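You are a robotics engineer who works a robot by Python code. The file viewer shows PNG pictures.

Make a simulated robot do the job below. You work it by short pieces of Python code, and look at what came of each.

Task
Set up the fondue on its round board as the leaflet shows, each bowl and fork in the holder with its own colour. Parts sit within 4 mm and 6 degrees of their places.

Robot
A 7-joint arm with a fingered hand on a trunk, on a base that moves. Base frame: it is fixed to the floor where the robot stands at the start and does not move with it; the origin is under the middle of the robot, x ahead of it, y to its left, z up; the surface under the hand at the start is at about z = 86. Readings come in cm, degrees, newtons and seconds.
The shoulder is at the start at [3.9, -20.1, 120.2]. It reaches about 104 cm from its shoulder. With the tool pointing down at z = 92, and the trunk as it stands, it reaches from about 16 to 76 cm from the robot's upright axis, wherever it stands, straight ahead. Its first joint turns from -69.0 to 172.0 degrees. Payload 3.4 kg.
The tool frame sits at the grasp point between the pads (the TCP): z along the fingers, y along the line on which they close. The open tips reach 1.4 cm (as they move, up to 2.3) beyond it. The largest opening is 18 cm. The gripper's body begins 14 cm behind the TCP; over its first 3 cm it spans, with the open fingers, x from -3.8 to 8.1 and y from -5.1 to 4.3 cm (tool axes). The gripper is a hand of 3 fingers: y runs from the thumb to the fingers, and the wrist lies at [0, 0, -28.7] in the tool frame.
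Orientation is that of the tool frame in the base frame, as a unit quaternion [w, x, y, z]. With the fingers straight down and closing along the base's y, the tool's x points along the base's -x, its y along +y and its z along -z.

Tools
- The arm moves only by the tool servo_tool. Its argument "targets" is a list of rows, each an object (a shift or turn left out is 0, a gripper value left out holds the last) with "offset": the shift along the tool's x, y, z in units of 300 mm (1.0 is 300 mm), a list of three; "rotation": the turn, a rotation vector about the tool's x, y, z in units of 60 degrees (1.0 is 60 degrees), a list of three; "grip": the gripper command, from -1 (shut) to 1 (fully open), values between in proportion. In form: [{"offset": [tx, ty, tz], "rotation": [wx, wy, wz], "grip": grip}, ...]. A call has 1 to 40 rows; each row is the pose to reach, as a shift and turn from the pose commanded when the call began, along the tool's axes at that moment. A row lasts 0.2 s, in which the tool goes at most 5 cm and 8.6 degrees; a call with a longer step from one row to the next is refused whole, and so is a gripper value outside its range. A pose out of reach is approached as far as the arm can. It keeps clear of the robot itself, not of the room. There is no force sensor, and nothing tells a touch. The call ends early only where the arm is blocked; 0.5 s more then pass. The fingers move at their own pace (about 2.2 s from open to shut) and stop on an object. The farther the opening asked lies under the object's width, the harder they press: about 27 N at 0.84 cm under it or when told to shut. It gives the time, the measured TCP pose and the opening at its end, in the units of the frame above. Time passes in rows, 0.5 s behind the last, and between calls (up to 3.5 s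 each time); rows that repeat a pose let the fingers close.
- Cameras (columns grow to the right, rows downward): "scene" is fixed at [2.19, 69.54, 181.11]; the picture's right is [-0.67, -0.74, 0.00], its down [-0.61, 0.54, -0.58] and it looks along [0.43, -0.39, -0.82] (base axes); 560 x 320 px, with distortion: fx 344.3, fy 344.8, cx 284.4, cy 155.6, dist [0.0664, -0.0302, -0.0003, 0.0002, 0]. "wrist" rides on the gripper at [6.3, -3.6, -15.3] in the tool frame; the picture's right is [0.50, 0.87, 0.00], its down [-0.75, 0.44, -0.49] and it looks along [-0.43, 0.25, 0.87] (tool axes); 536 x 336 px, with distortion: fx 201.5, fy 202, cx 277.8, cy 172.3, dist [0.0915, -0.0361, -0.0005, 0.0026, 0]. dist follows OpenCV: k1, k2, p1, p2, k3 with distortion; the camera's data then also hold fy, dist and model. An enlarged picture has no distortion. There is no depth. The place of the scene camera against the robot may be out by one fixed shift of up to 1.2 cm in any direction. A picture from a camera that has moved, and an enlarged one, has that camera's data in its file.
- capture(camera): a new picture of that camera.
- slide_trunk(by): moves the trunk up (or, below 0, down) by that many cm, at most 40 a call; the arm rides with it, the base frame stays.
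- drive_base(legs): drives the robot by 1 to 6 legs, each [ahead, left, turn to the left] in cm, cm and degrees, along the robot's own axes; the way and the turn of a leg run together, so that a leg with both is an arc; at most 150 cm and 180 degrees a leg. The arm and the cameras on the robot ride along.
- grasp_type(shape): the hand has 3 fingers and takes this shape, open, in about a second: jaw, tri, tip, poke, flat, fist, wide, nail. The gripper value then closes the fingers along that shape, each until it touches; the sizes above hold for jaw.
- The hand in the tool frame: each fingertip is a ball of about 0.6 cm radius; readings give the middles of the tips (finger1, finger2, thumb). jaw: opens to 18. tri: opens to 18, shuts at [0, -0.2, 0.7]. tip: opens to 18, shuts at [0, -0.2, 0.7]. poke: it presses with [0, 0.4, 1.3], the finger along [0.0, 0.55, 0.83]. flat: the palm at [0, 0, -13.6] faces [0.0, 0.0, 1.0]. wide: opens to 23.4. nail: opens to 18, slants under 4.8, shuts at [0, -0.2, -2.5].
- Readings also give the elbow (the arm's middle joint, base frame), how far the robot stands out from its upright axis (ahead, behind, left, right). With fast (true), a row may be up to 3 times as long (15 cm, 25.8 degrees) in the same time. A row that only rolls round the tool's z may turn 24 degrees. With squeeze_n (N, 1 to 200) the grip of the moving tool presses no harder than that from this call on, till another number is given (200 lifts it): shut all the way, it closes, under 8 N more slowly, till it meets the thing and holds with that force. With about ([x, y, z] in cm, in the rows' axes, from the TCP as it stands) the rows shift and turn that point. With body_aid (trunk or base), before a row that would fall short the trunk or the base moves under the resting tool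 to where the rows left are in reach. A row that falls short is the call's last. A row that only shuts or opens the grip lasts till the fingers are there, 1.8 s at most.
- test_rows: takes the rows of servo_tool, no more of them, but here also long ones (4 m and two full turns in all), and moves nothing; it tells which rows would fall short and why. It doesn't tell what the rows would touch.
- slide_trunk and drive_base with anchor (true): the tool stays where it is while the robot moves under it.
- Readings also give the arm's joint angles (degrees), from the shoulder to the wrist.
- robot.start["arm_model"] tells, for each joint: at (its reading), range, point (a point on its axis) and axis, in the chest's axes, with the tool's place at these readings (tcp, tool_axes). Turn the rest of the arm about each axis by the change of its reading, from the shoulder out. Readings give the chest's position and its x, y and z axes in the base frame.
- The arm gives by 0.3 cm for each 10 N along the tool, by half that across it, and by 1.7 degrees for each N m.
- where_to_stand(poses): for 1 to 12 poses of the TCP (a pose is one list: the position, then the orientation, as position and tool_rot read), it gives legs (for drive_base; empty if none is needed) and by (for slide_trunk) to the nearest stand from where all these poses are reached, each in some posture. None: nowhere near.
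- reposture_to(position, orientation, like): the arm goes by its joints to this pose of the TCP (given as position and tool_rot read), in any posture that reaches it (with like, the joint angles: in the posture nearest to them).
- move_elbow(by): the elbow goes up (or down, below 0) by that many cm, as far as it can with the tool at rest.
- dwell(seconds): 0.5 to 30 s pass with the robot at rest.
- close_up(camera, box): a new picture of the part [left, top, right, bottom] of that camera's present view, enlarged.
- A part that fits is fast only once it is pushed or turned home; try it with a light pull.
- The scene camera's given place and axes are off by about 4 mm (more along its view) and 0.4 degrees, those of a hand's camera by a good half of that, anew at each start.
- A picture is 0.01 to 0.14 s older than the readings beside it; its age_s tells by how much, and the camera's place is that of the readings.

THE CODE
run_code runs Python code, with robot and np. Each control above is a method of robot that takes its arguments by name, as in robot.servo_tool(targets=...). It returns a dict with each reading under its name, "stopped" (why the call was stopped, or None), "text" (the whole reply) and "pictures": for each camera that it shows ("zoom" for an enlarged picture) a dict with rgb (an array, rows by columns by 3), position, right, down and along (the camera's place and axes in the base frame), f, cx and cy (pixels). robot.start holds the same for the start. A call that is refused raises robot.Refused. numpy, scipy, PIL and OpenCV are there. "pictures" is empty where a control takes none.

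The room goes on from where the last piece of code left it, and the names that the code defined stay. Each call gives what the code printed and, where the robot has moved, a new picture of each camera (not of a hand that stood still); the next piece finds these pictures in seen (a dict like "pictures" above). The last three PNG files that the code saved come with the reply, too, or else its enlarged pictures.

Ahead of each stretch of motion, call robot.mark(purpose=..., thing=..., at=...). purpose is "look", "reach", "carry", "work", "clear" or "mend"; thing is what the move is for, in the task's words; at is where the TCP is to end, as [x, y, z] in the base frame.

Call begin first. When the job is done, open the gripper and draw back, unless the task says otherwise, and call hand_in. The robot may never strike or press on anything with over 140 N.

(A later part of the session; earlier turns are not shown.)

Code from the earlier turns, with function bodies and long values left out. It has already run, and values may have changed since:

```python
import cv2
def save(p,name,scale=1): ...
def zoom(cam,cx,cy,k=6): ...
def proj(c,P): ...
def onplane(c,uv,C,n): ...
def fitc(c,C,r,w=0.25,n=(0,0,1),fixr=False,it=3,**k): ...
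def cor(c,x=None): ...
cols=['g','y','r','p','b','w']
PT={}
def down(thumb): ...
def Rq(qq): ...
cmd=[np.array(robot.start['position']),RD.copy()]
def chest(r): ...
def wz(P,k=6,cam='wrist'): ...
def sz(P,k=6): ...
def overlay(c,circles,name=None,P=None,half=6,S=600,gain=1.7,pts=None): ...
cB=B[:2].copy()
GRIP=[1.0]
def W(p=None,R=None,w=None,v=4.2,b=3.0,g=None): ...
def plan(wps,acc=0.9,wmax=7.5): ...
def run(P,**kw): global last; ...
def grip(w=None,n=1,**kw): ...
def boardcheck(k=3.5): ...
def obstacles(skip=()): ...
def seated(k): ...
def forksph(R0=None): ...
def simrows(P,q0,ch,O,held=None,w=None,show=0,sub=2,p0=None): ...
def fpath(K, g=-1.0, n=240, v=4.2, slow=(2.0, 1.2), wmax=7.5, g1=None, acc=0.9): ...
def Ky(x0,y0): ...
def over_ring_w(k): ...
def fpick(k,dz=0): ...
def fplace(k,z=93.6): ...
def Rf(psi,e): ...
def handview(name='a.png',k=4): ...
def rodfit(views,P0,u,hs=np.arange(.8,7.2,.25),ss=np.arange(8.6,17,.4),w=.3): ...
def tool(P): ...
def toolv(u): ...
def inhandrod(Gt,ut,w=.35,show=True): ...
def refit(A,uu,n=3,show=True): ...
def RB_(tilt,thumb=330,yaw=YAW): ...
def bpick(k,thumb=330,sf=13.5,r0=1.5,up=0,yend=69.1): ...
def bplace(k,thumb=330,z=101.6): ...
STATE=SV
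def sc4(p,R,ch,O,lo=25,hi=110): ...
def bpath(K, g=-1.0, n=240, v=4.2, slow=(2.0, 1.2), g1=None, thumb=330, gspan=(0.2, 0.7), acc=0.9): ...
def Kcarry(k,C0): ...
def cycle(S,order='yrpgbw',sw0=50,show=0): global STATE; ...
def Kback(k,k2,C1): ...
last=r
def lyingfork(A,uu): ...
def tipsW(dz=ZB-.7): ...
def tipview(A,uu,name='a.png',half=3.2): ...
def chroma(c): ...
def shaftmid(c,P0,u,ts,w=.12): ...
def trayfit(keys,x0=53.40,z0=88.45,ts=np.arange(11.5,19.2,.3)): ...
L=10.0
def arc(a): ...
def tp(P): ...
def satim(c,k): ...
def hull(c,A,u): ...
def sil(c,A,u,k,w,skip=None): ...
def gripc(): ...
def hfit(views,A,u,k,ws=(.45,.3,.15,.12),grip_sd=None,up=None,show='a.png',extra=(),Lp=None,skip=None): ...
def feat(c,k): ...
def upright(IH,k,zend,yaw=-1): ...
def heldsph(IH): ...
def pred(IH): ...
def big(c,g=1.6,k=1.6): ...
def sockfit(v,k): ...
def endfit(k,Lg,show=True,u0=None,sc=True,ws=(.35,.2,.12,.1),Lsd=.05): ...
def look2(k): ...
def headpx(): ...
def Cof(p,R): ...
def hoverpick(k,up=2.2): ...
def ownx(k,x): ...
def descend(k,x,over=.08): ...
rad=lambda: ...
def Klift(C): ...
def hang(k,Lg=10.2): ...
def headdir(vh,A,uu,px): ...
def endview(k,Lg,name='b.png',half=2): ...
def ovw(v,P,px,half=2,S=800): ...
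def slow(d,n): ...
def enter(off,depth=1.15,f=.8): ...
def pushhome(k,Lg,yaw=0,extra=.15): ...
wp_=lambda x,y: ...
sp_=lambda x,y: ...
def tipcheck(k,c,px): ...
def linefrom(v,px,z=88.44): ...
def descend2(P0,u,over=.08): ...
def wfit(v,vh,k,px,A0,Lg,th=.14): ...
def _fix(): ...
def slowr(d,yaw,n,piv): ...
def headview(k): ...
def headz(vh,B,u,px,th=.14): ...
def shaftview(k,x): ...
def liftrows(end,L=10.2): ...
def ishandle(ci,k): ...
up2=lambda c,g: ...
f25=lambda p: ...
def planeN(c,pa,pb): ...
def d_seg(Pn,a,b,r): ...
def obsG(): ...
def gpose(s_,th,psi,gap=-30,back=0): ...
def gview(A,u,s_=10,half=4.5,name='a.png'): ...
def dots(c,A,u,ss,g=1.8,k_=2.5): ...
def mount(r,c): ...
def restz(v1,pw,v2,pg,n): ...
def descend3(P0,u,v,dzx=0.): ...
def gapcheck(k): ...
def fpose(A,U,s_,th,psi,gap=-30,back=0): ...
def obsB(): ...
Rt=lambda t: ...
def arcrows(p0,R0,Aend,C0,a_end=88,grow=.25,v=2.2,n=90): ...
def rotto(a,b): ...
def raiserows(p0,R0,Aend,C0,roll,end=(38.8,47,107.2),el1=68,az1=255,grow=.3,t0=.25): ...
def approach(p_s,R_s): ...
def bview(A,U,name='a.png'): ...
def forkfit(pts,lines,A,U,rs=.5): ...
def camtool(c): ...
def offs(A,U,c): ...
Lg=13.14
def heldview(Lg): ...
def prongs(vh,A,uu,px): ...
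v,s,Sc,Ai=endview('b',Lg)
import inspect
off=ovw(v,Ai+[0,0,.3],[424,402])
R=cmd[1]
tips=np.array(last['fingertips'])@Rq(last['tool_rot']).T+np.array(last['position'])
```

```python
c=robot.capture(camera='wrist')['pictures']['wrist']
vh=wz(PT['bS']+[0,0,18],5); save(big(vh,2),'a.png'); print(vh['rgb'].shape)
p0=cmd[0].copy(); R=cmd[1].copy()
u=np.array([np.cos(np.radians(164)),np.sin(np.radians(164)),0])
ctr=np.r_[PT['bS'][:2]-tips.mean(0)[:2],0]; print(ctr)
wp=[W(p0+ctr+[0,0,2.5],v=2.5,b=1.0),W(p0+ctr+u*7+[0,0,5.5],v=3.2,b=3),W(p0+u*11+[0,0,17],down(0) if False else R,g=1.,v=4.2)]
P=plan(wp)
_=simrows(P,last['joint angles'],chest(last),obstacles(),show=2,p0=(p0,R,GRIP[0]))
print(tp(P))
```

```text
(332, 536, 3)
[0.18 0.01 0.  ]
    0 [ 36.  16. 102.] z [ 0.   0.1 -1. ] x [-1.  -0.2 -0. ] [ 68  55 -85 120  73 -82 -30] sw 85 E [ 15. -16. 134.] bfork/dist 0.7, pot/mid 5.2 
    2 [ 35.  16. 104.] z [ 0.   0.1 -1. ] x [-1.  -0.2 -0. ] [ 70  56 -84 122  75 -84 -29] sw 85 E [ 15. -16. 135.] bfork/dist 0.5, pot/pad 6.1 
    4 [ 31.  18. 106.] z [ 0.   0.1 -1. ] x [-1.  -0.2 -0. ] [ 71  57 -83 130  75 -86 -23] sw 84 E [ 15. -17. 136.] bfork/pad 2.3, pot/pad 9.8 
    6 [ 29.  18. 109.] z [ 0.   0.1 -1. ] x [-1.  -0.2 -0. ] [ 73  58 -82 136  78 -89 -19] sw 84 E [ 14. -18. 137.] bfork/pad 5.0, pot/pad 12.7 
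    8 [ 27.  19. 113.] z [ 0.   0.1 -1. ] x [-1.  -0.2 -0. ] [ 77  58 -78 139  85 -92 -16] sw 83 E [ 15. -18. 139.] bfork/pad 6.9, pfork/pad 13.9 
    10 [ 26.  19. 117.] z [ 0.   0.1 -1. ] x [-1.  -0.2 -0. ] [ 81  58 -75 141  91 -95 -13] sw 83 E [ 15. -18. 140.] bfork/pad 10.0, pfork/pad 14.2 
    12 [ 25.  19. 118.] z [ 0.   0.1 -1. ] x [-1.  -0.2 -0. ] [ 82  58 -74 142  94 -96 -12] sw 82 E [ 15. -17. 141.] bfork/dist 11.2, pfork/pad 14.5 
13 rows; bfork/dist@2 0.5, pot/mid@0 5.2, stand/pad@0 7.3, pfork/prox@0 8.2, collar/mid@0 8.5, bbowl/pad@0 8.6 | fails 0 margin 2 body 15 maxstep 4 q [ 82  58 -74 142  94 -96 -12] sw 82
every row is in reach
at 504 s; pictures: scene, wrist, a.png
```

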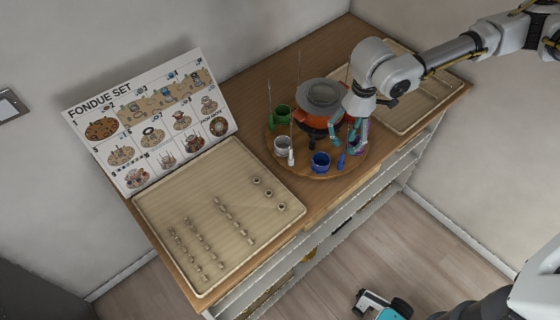

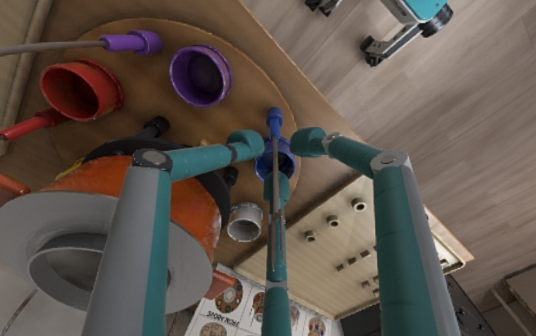

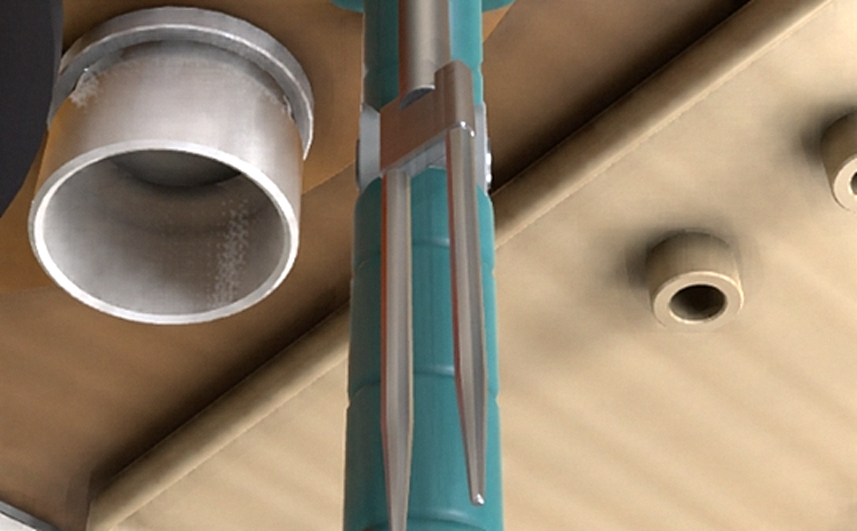

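```python
cc=cor(dict(c))
T=onplane(cc,np.array([[273.4,270.6],[283.1,263.9]]),np.array([0,0,110.96]),np.array([0,0,1.])); e=T[0]-T[1]; print(T-np.r_[PT['bS'][:2],0],np.degrees(np.arctan2(e[1],e[0])),np.linalg.norm(e))
wp=[W(p0+ctr+[0,0,2.5],v=2.5,b=1.0),W(p0+ctr+u*6.5+[0,0,5.5],v=3.0,b=3),W(p0+u*10+[0,0,17],R,g=1.,v=4.2)]
P=plan(wp)
_=simrows(P,last['joint angles'],chest(last),obstacles(),show=0,p0=(p0,R,GRIP[0]))
robot.mark(purpose='clear',thing='blue fork',at=[float(x) for x in (p0+u*10+[0,0,17]).round(1)])
r=run(P)
s=sz([*cB,97],3.2); save(big(s,2),'a.png')
```

```text
[[  0.41   0.09 110.96]
 [ -0.23   0.09 110.96]] -0.1629113148310914 0.6412177920725011
12 rows; bfork/dist@2 0.5, pot/mid@0 5.2, stand/pad@0 7.4, pfork/prox@0 8.2, collar/mid@0 8.5, bbowl/pad@0 8.7 | fails 0 margin 4 body 16 maxstep 4 q [ 82  58 -74 140  93 -96 -14] sw 82
t 507.4 stop None p [ 26.47  18.99 118.25] open 11.75 q [ 85  57 -76 141  94 -96 -12] elbow [ 16. -17. 141.] base [-15.9, 30.48, 6.9]
   err [ 0.29  0.03 -0.18] rot err [-0.29 -0.24 -0.24] swivel 83 trunk 0.6
at 508 s; pictures: scene, wrist, a.png
```

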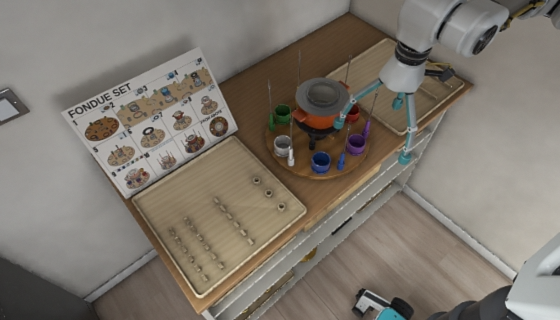

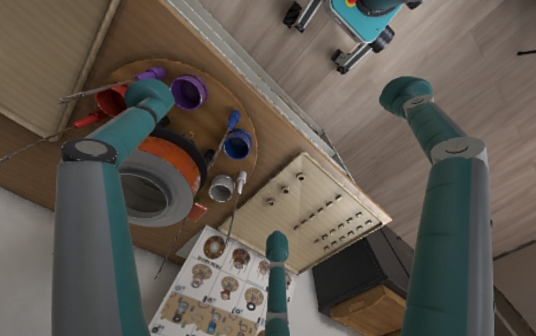

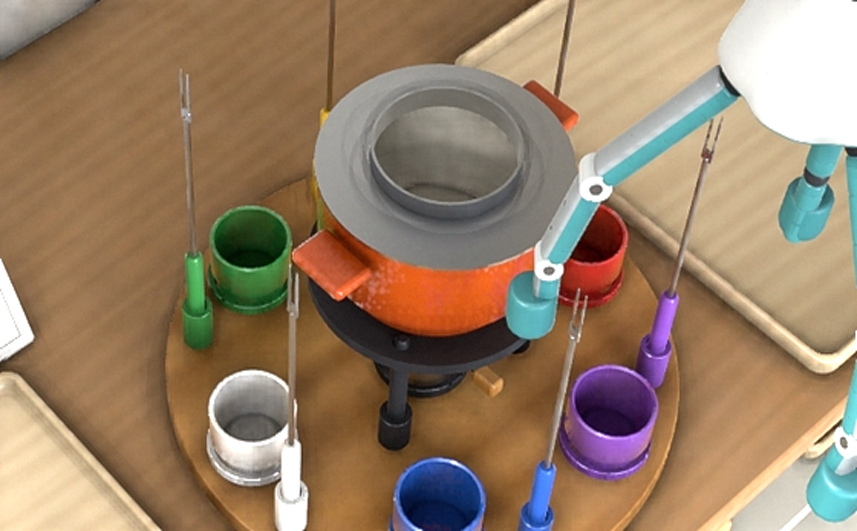

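```python
for k in cols:
    try: seated(k)
    except Exception as e: print(k,e)
boardcheck()
s=sz([*cB,99],2.6)
circ=[(np.r_[cB,105.8],8.15),(np.r_[cB,107.2],4.6)]+[(np.r_[PT[k+'S'][:2],110.96],.4) for k in cols]+[(np.r_[PT[k+'S'][:2],96.2],.55) for k in cols]
save(overlay(s,circ,P=np.r_[cB,100],half=24,S=1300,gain=1.2),'a.png')
L=zoom('scene',150,120,3.0); save(big(L,3),'b.png')
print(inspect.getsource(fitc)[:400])
print({k:np.round(v,2) for k,v in PT.items()})
```

```text
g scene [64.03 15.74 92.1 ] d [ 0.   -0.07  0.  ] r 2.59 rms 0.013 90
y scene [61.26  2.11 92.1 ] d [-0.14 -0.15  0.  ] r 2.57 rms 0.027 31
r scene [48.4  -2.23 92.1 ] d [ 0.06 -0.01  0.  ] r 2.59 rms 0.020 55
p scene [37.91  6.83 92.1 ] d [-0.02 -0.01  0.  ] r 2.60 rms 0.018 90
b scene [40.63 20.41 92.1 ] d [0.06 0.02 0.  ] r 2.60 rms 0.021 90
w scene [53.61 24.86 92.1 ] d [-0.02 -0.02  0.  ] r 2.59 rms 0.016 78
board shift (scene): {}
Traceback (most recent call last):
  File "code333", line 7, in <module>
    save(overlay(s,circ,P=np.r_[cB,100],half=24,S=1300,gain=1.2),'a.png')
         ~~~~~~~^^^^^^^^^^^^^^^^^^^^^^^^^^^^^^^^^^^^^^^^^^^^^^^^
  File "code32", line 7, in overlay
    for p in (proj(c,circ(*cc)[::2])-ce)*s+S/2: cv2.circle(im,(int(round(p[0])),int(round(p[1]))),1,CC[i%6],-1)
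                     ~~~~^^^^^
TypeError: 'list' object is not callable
at 508 s; pictures: 1989_zoom.png, 1990_zoom.png, 1991_zoom.png
```

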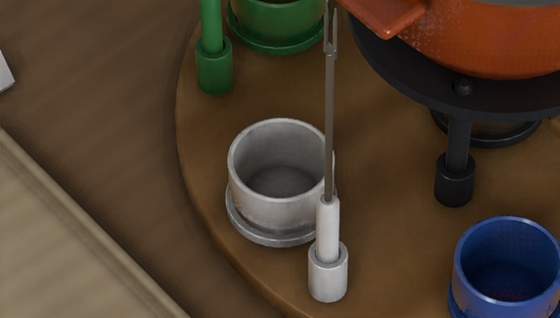

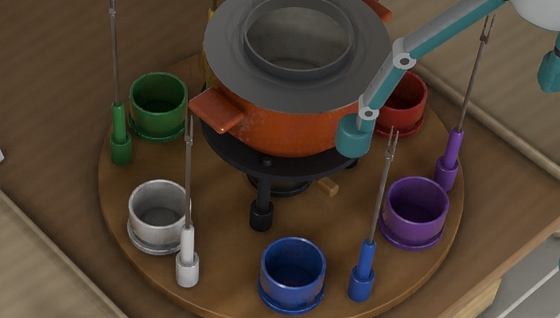

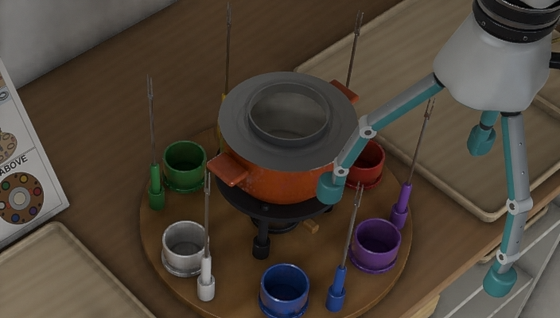

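```python
CIRC=circ
def circ(C,r,n=(0,0,1),N=180):
    n=np.array(n,float); n/=np.linalg.norm(n); a=np.cross(n,[0,1,0]) if abs(n[1])<.9 else np.cross(n,[1,0,0]); a/=np.linalg.norm(a); b=np.cross(n,a)
    t=np.linspace(0,2*np.pi,N,endpoint=False); return np.array(C,float)+r*(np.cos(t)[:,None]*a+np.sin(t)[:,None]*b)
save(overlay(s,CIRC,P=np.r_[cB,100],half=24,S=1300,gain=1.2),'a.png')
L=zoom('scene',150,120,2.0); save(big(L,3),'b.png')
print({k:np.round(v,2).tolist() for k,v in PT.items()})
```

```text
{'gS': [62.72, 21.89, 91.29], 'gR': [64.03, 15.81, 88.85], 'yS': [66.01, 6.44, 91.29], 'yR': [61.39, 2.27, 88.85], 'rS': [54.27, -4.12, 91.29], 'rR': [48.34, -2.22, 88.85], 'pS': [39.24, 0.76, 91.29], 'pR': [37.93, 6.84, 88.85], 'bS': [35.96, 16.21, 91.29], 'bR': [40.57, 20.39, 88.85], 'wS': [47.7, 26.78, 91.29], 'wR': [53.62, 24.87, 88.85], 'L0': [57.78, 11.2, 90.7], 'L1': [47.69, 17.28, 90.7], 'L2': [47.48, 5.5, 90.7], 'cR': [50.98, 11.33, 88.85], 'collar': [46.08, -18.45, 89.74], 'cup': [62.27, -38.27, 89.28], 'fuel': [76.47, -44.97, 89.8], 'h1': [46.36, -46.49, 89.03], 'h2': [41.64, -35.71, 89.43], 'lidh': [53.31, -35.58, 88.41]}
at 508 s; pictures: a.png, b.png
```

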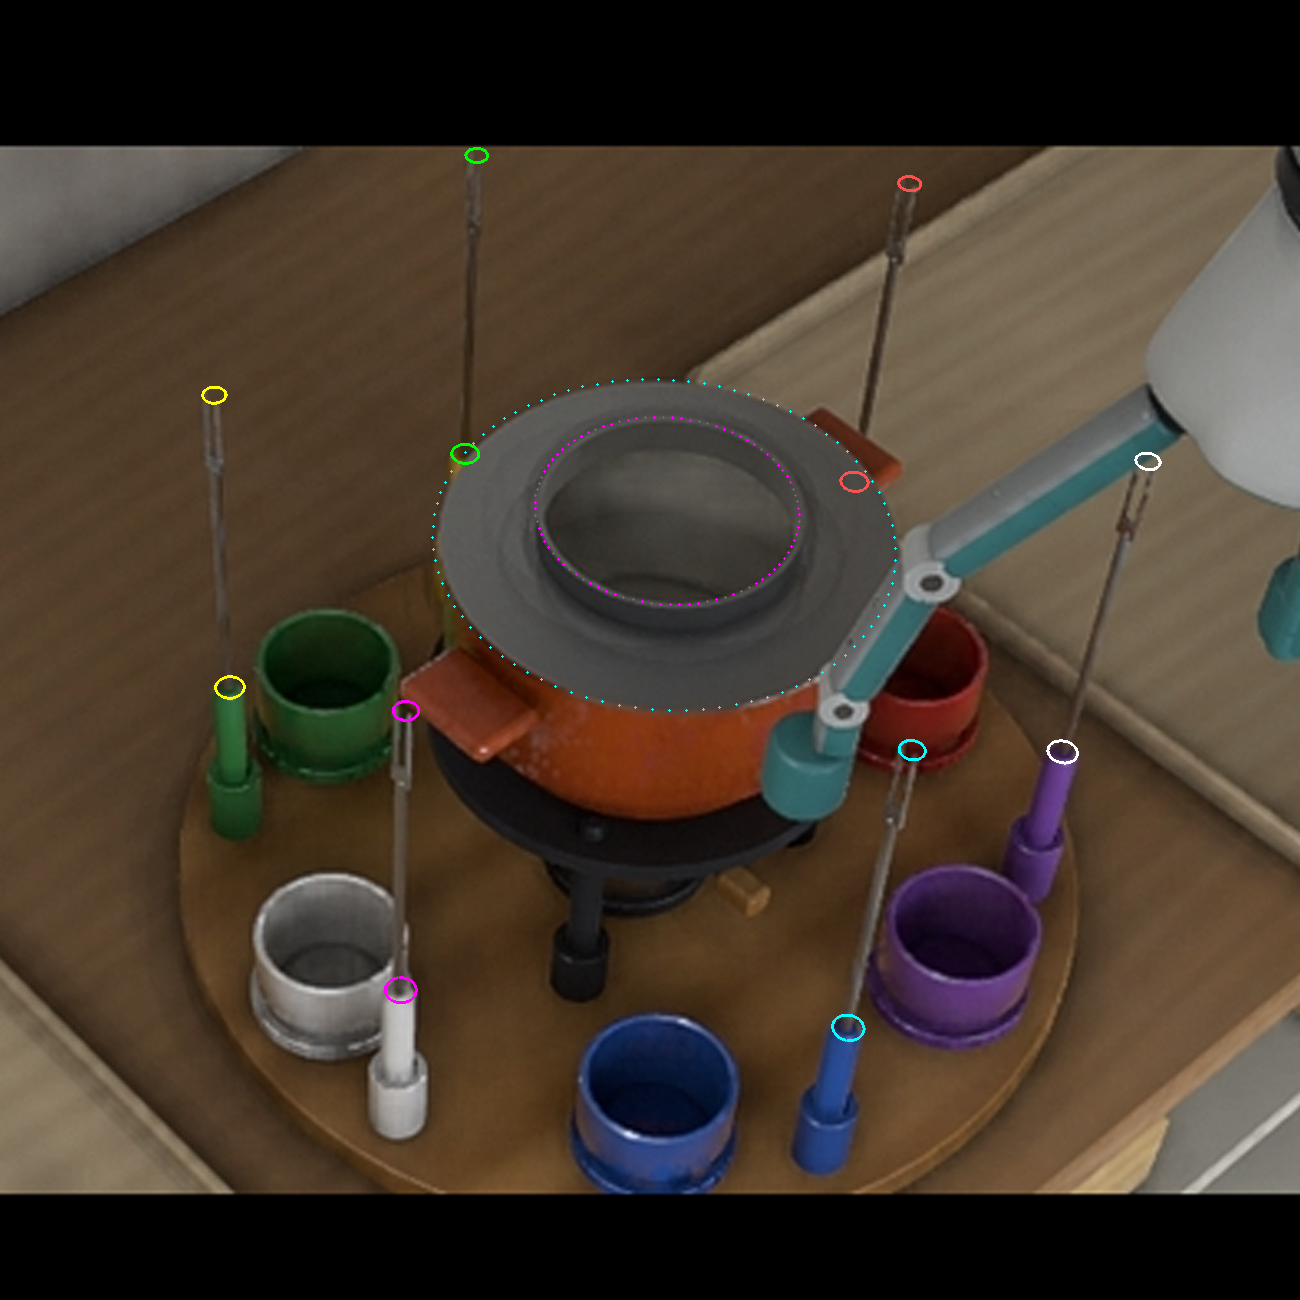

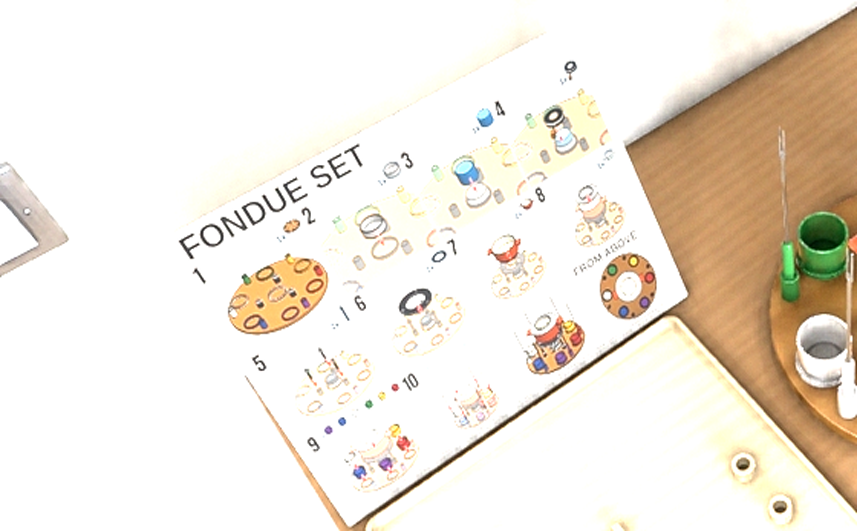

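```python
ims=[]
for k in ['y','r','g']:
    Pk=np.r_[PT[k+'S'][:2],109.0]; z=sz(Pk,6)
    ims.append(overlay(z,[],P=Pk,half=3,S=600,gain=2.0))
save(np.hstack(ims),'a.png')
c=cor(dict(robot.capture(camera='wrist')['pictures']['wrist']))
for k in cols: print(k,proj(c,np.r_[PT[k+'S'][:2],110.0]))
save(big(c,2),'b.png')
```

```text
g [157.47 273.27]
y [ 56.61 248.14]
r [-10.11 164.92]
p [63.12 98.75]
b [210.36 163.64]
w [226.04 242.91]
at 508 s; pictures: a.png, b.png
```

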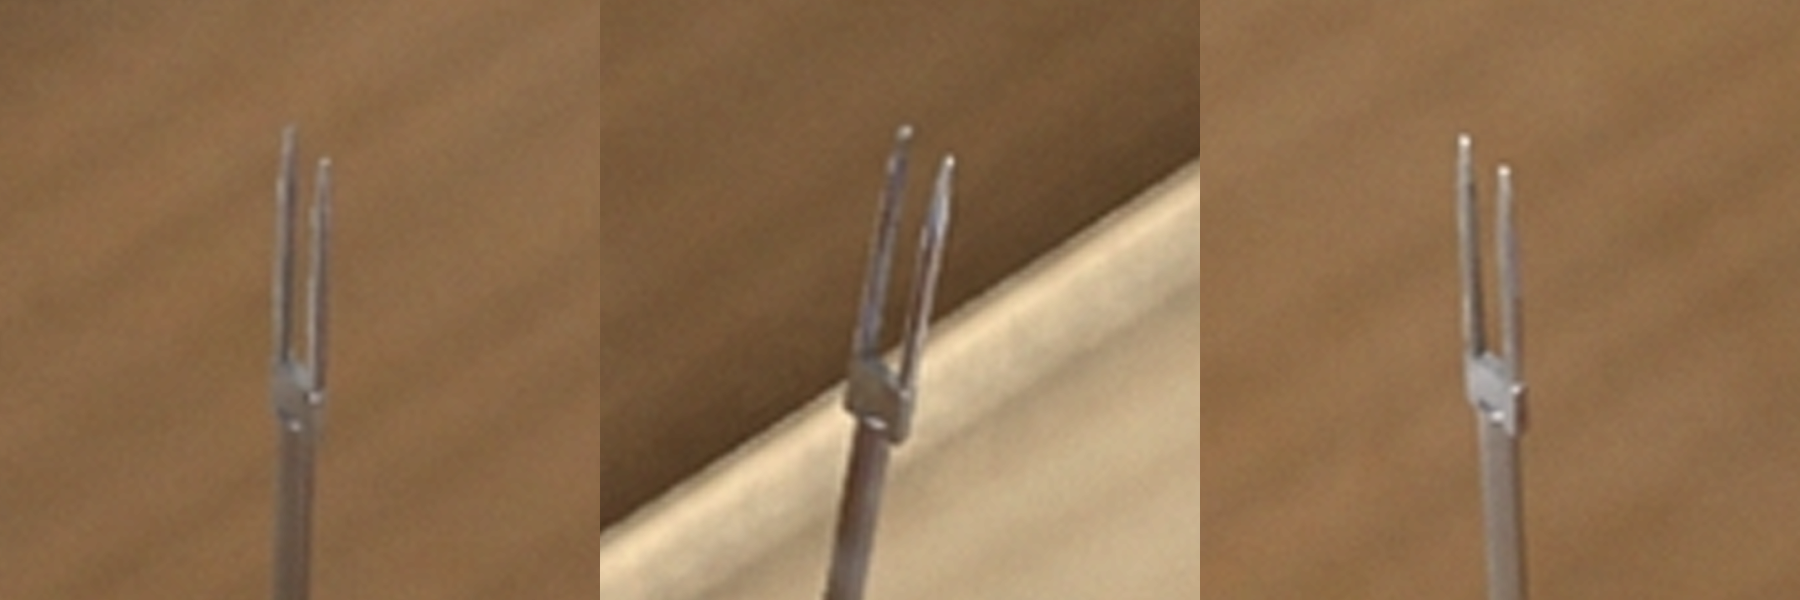

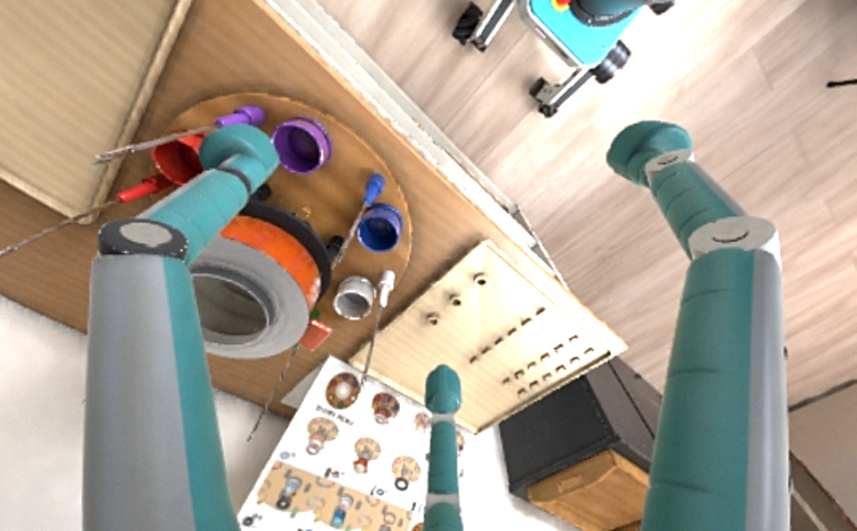

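```python
px={'y':[(289.5,129),(325,161)],'r':[(905-600,131),(949-600,160.5)],'g':[(1464-1200,139.5),(1504-1200,170.5)]}
for k in px:
    Pk=np.r_[PT[k+'S'][:2],109.0]; z=sz(Pk,6)
    d=(Pk-z['position'])@z['along']; ce=proj(z,Pk); sc=600/(2*3*z['f']/d)
    T=onplane(z,(np.array(px[k],float)-300)/sc+ce,np.array([0,0,110.96]),np.array([0,0,1.])); e=T[0]-T[1]
    print(k,'off',(T.mean(0)[:2]-PT[k+'S'][:2]).round(2),'dir %.1f spread %.3f'%(np.degrees(np.arctan2(e[1],e[0])),np.linalg.norm(e)))
    # direction from the sideways spread alone, with a known spread of 0.64
    rr=np.cross(Pk-z['position'],[0,0,1]); rr/=np.linalg.norm(rr); lat=e@rr; va=np.degrees(np.arctan2(*(Pk-z['position'])[[1,0]]))
    print('   view az %.1f lateral %.3f'%(va,lat),[round(va+np.degrees(np.arcsin(min(1,abs(lat)/sp))),1) for sp in (.6,.62,.64)])
L=zoom('scene',215,128,6.0); save(big(L,3),'a.png')
L=zoom('scene',168,158,6.0); im=cv2.resize(L['rgb'],None,fx=3,fy=3,interpolation=cv2.INTER_CUBIC); save(im,'b.png')
L=zoom('scene',205,135,6.0); im=cv2.resize(L['rgb'],None,fx=3,fy=3,interpolation=cv2.INTER_CUBIC); save(im,'a.png')
```

```text
y off [-0.08  0.06] dir -7.5 spread 0.597
   view az -44.8 lateral -0.361 [np.float64(-7.7), np.float64(-9.1), np.float64(-10.4)]
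r off [-0.04  0.09] dir -1.5 spread 0.592
   view az -54.8 lateral -0.475 [np.float64(-2.5), np.float64(-4.9), np.float64(-6.9)]
g off [0.01 0.09] dir 0.4 spread 0.602
   view az -38.3 lateral -0.377 [np.float64(0.6), np.float64(-0.9), np.float64(-2.2)]
at 508 s; pictures: b.png, a.png
```

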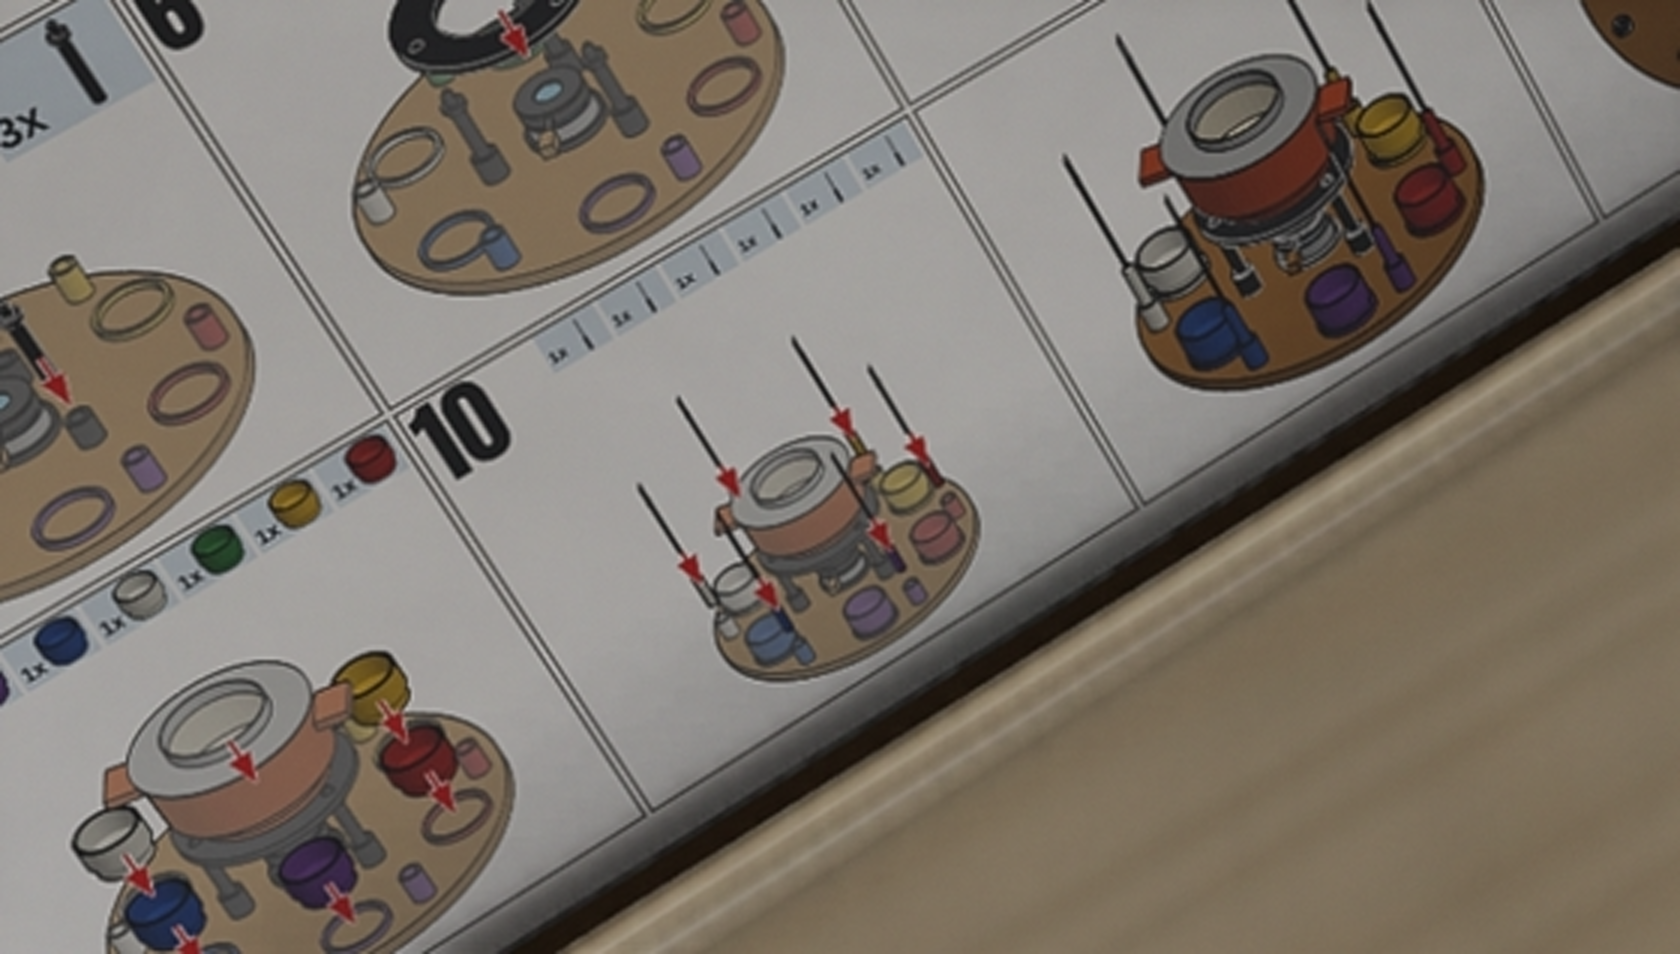

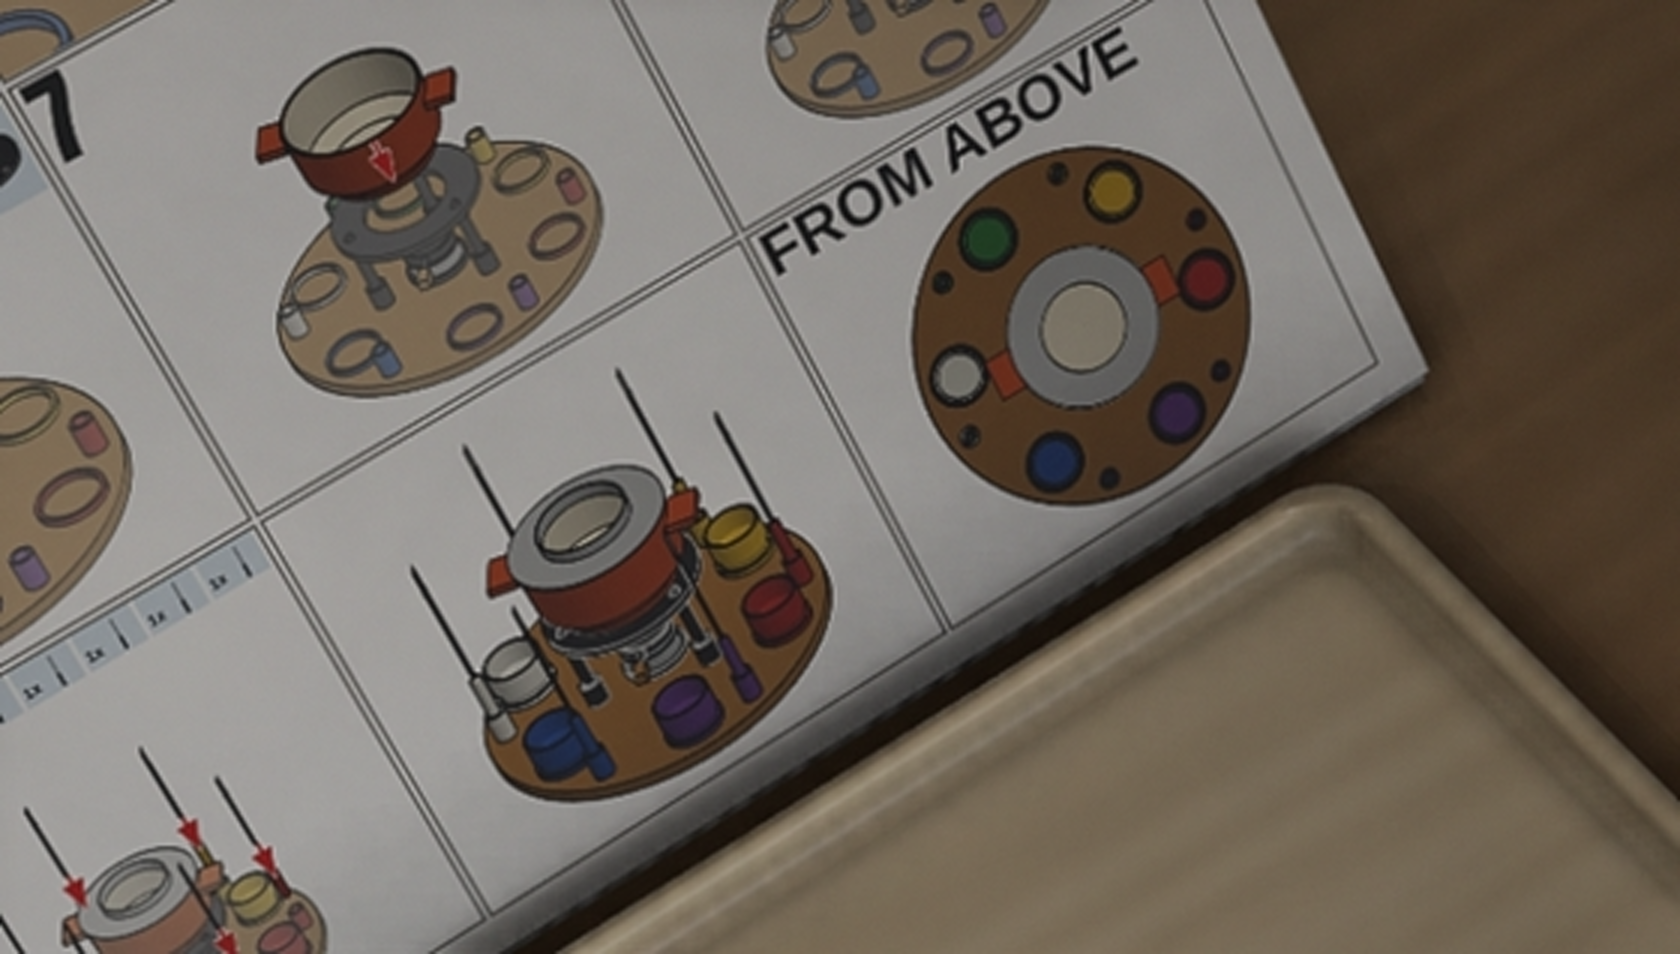

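```python
from scipy.optimize import least_squares
def prongfit(k,n=6):
    Pk=np.r_[PT[k+'S'][:2],109.3]; acc=[]
    for i in range(n):
        z=sz(Pk,6); acc.append(z['rgb'].astype(float))
    im=np.mean(acc,0)
    rr=np.cross(Pk-z['position'],[0,0,1]); rr/=np.linalg.norm(rr); va=np.degrees(np.arctan2(*(Pk-z['position'])[[1,0]]))
    xs=np.arange(-.9,.9,.01); zs=np.arange(106.5,111.8,.01)
    G=np.r_[PT[k+'S'][:2],0]+xs[None,:,None]*rr+zs[::-1,None,None]*np.array([0,0,1.])
    uv=proj(z,G.reshape(-1,3)).reshape(len(zs),len(xs),2).astype(np.float32)
    o=cv2.remap(im.astype(np.float32),uv[...,0],uv[...,1],cv2.INTER_CUBIC)
    return o,xs,zs[::-1],va
O_={k:prongfit(k) for k in cols}
save(np.hstack([cv2.resize(np.clip(O_[k][0]*2,0,255).astype(np.uint8),None,fx=1.6,fy=1.6) for k in cols]),'a.png')
for k in cols:
    o,xs,zs,va=O_[k]; sel=(zs>108.9)&(zs<109.9); g=o[sel].mean(0); b=g[:,2]/g.sum(1)   # blue share separates steel from wood
    bg=np.interp(xs,[xs[5],xs[-5]],[b[:15].mean(),b[-15:].mean()]); d=b-bg
    print(k,'va %.1f'%va,np.round(d[30:150:4]*100,1).tolist())
L=zoom('wrist',214,246,6.0); save(cv2.resize(np.clip(L['rgb']*1.3,0,255).astype(np.uint8),None,fx=3,fy=3,interpolation=cv2.INTER_CUBIC),'b.png')
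```

```text
g va -38.3 [0.0, 0.0, 0.0, 0.1, 1.0, 3.7, 6.3, 7.3, 6.6, 4.8, 2.5, 1.9, 1.4, 1.0, 2.7, 5.6, 7.4, 8.0, 7.3, 5.1, 2.8, 1.5, 0.6, 0.1, 0.1, 0.1, 0.1, 0.1, 0.1, 0.0]
y va -44.8 [0.1, 0.1, 0.1, 0.2, 0.2, 0.4, 0.9, 2.1, 5.0, 7.2, 8.0, 7.6, 6.7, 5.0, 3.0, 1.9, 3.3, 5.9, 7.3, 7.0, 5.7, 4.1, 2.6, 1.2, 0.4, 0.1, 0.1, 0.1, -0.0, -0.1]
r va -54.8 [-0.5, -0.6, -0.7, -0.7, -0.6, 0.4, 2.8, 4.5, 5.3, 6.4, 6.7, 5.4, 2.6, -0.0, -1.2, -1.4, -1.4, -0.1, 3.0, 3.9, 4.1, 6.1, 6.7, 5.1, 0.9, -2.4, -2.6, -2.7, -2.5, -2.2]
p va -61.8 [-1.7, -1.7, -1.6, -1.5, -1.2, -0.6, -0.3, -0.5, 0.3, 1.8, 1.9, 1.2, 0.5, -0.3, -0.7, -0.8, -0.8, -0.5, 0.1, 0.1, -0.6, 0.4, 2.9, 3.5, 2.7, 1.0, -0.0, -0.3, -0.3, -0.3]
b va -57.8 [-0.4, -0.4, -0.3, -0.4, 1.5, 6.3, 9.8, 11.6, 12.6, 11.9, 8.1, 1.8, -0.6, -0.6, -0.3, 0.0, 3.5, 8.6, 11.1, 12.5, 13.0, 11.2, 4.9, 0.6, 0.4, -0.0, -0.2, 0.0, -0.1, -0.3]
w va -43.3 [0.8, 0.9, 1.3, 0.3, -1.1, 2.4, 5.4, 6.2, 6.3, 6.2, 4.1, -2.4, -7.9, -6.4, -5.0, 0.4, 4.8, 6.0, 6.3, 6.0, 4.1, -1.3, -6.2, -6.3, -6.8, -7.1, -7.6, -7.5, -7.3, -7.4]
at 508 s; pictures: a.png, b.png
```

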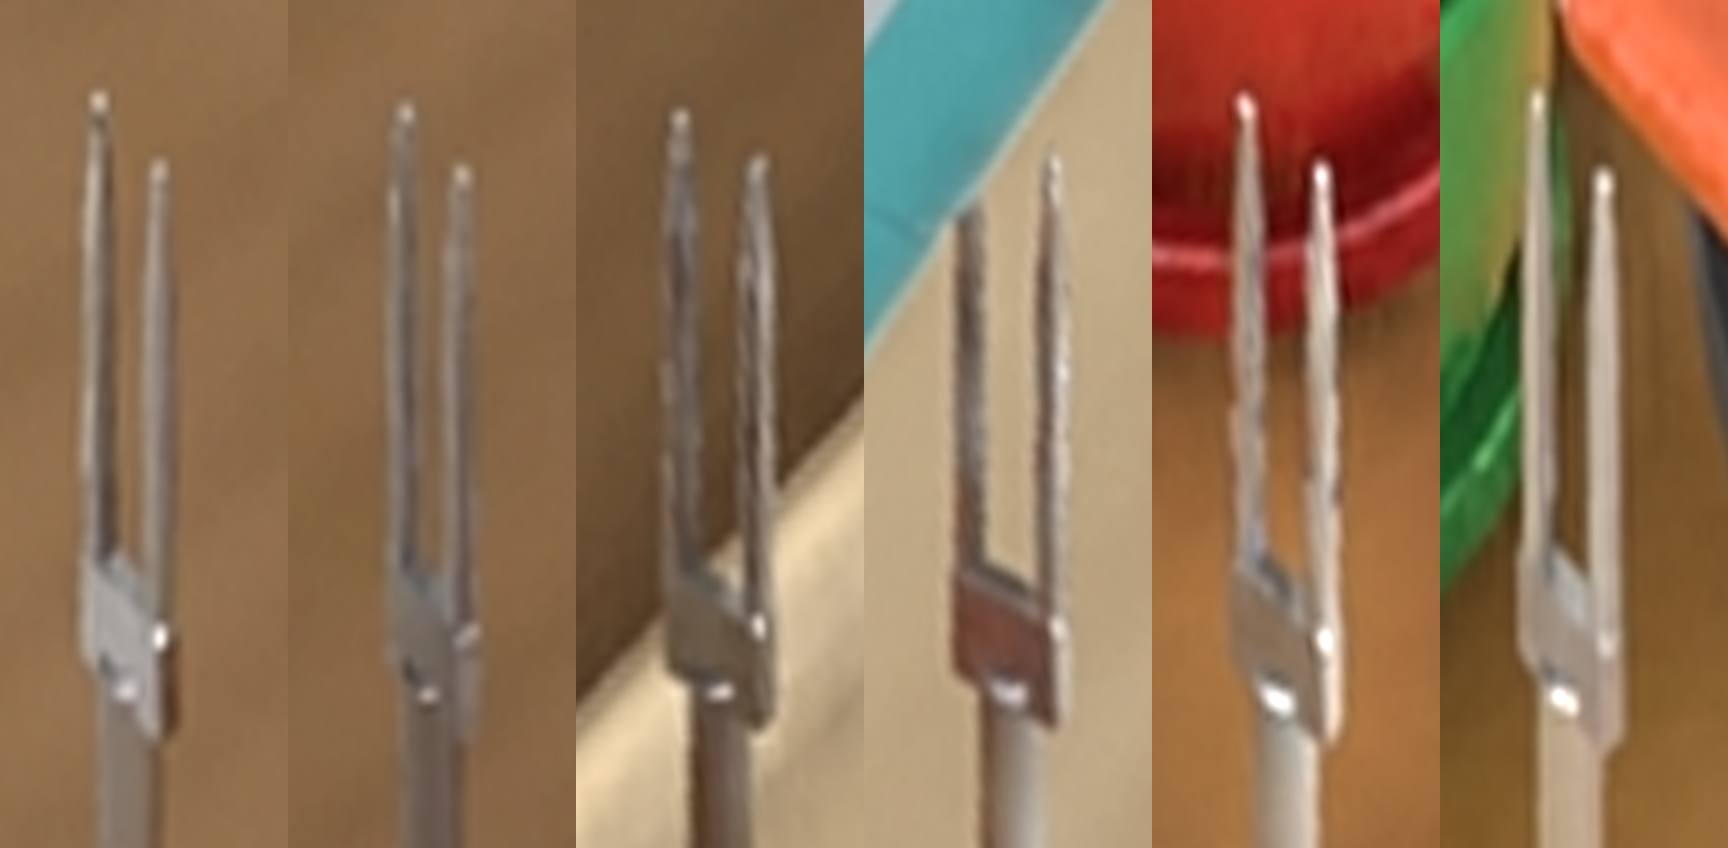

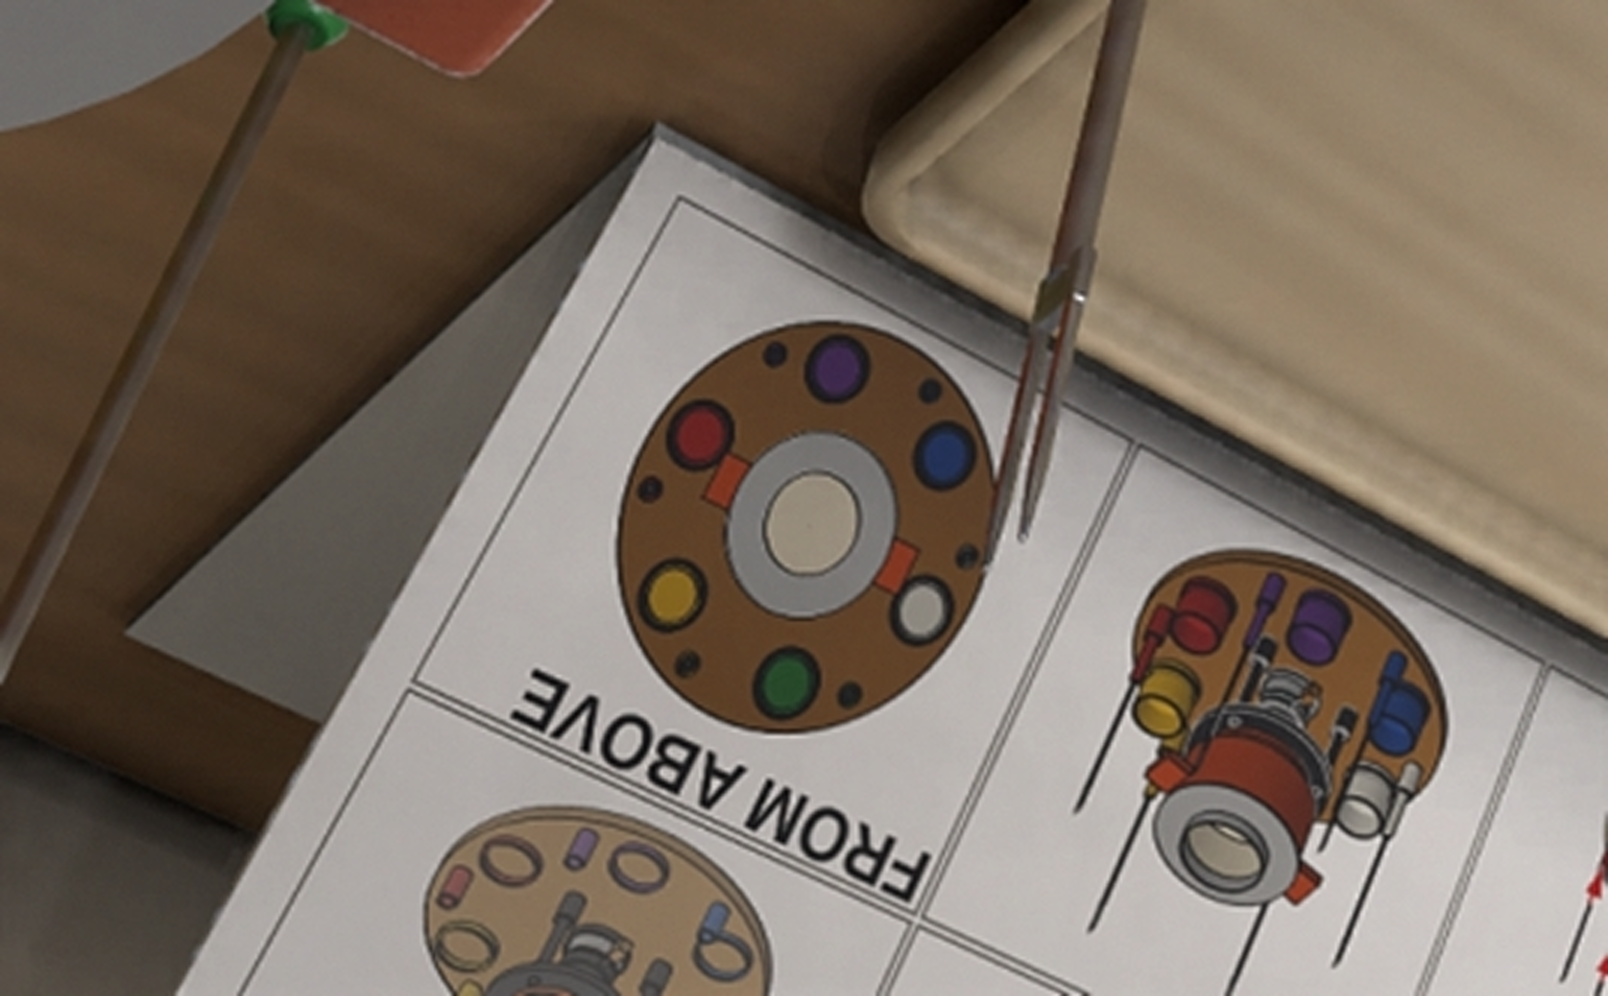

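```python
ims=[]; Z={}
for k in ['b','p','w','g']:
    Pk=np.r_[PT[k+'S'][:2],109.5]; z=wz(Pk,6); Z[k]=z
    ims.append(overlay(z,[],P=Pk,half=2.2,S=480,gain=1.8))
save(np.hstack(ims),'a.png')
acc=np.mean([zoom('wrist',238,254,6.0)['rgb'].astype(float) for i in range(6)],0)
save(cv2.resize(np.clip(acc[110:330,150:390]*1.3,0,255).astype(np.uint8),None,fx=6,fy=6,interpolation=cv2.INTER_CUBIC),'b.png')
import os,glob
print(os.getcwd(),len(glob.glob('*.png')),sorted(glob.glob('*.png'))[:60])
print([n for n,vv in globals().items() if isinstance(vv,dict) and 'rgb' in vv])
```

```text
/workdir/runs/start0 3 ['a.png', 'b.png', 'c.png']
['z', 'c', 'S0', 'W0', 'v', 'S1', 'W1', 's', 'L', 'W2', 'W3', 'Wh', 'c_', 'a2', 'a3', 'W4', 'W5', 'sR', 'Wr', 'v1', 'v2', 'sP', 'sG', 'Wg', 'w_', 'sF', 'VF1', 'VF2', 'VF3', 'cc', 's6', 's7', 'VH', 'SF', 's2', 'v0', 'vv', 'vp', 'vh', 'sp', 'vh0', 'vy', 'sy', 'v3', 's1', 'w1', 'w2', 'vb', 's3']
at 508 s; pictures: a.png, b.png
```

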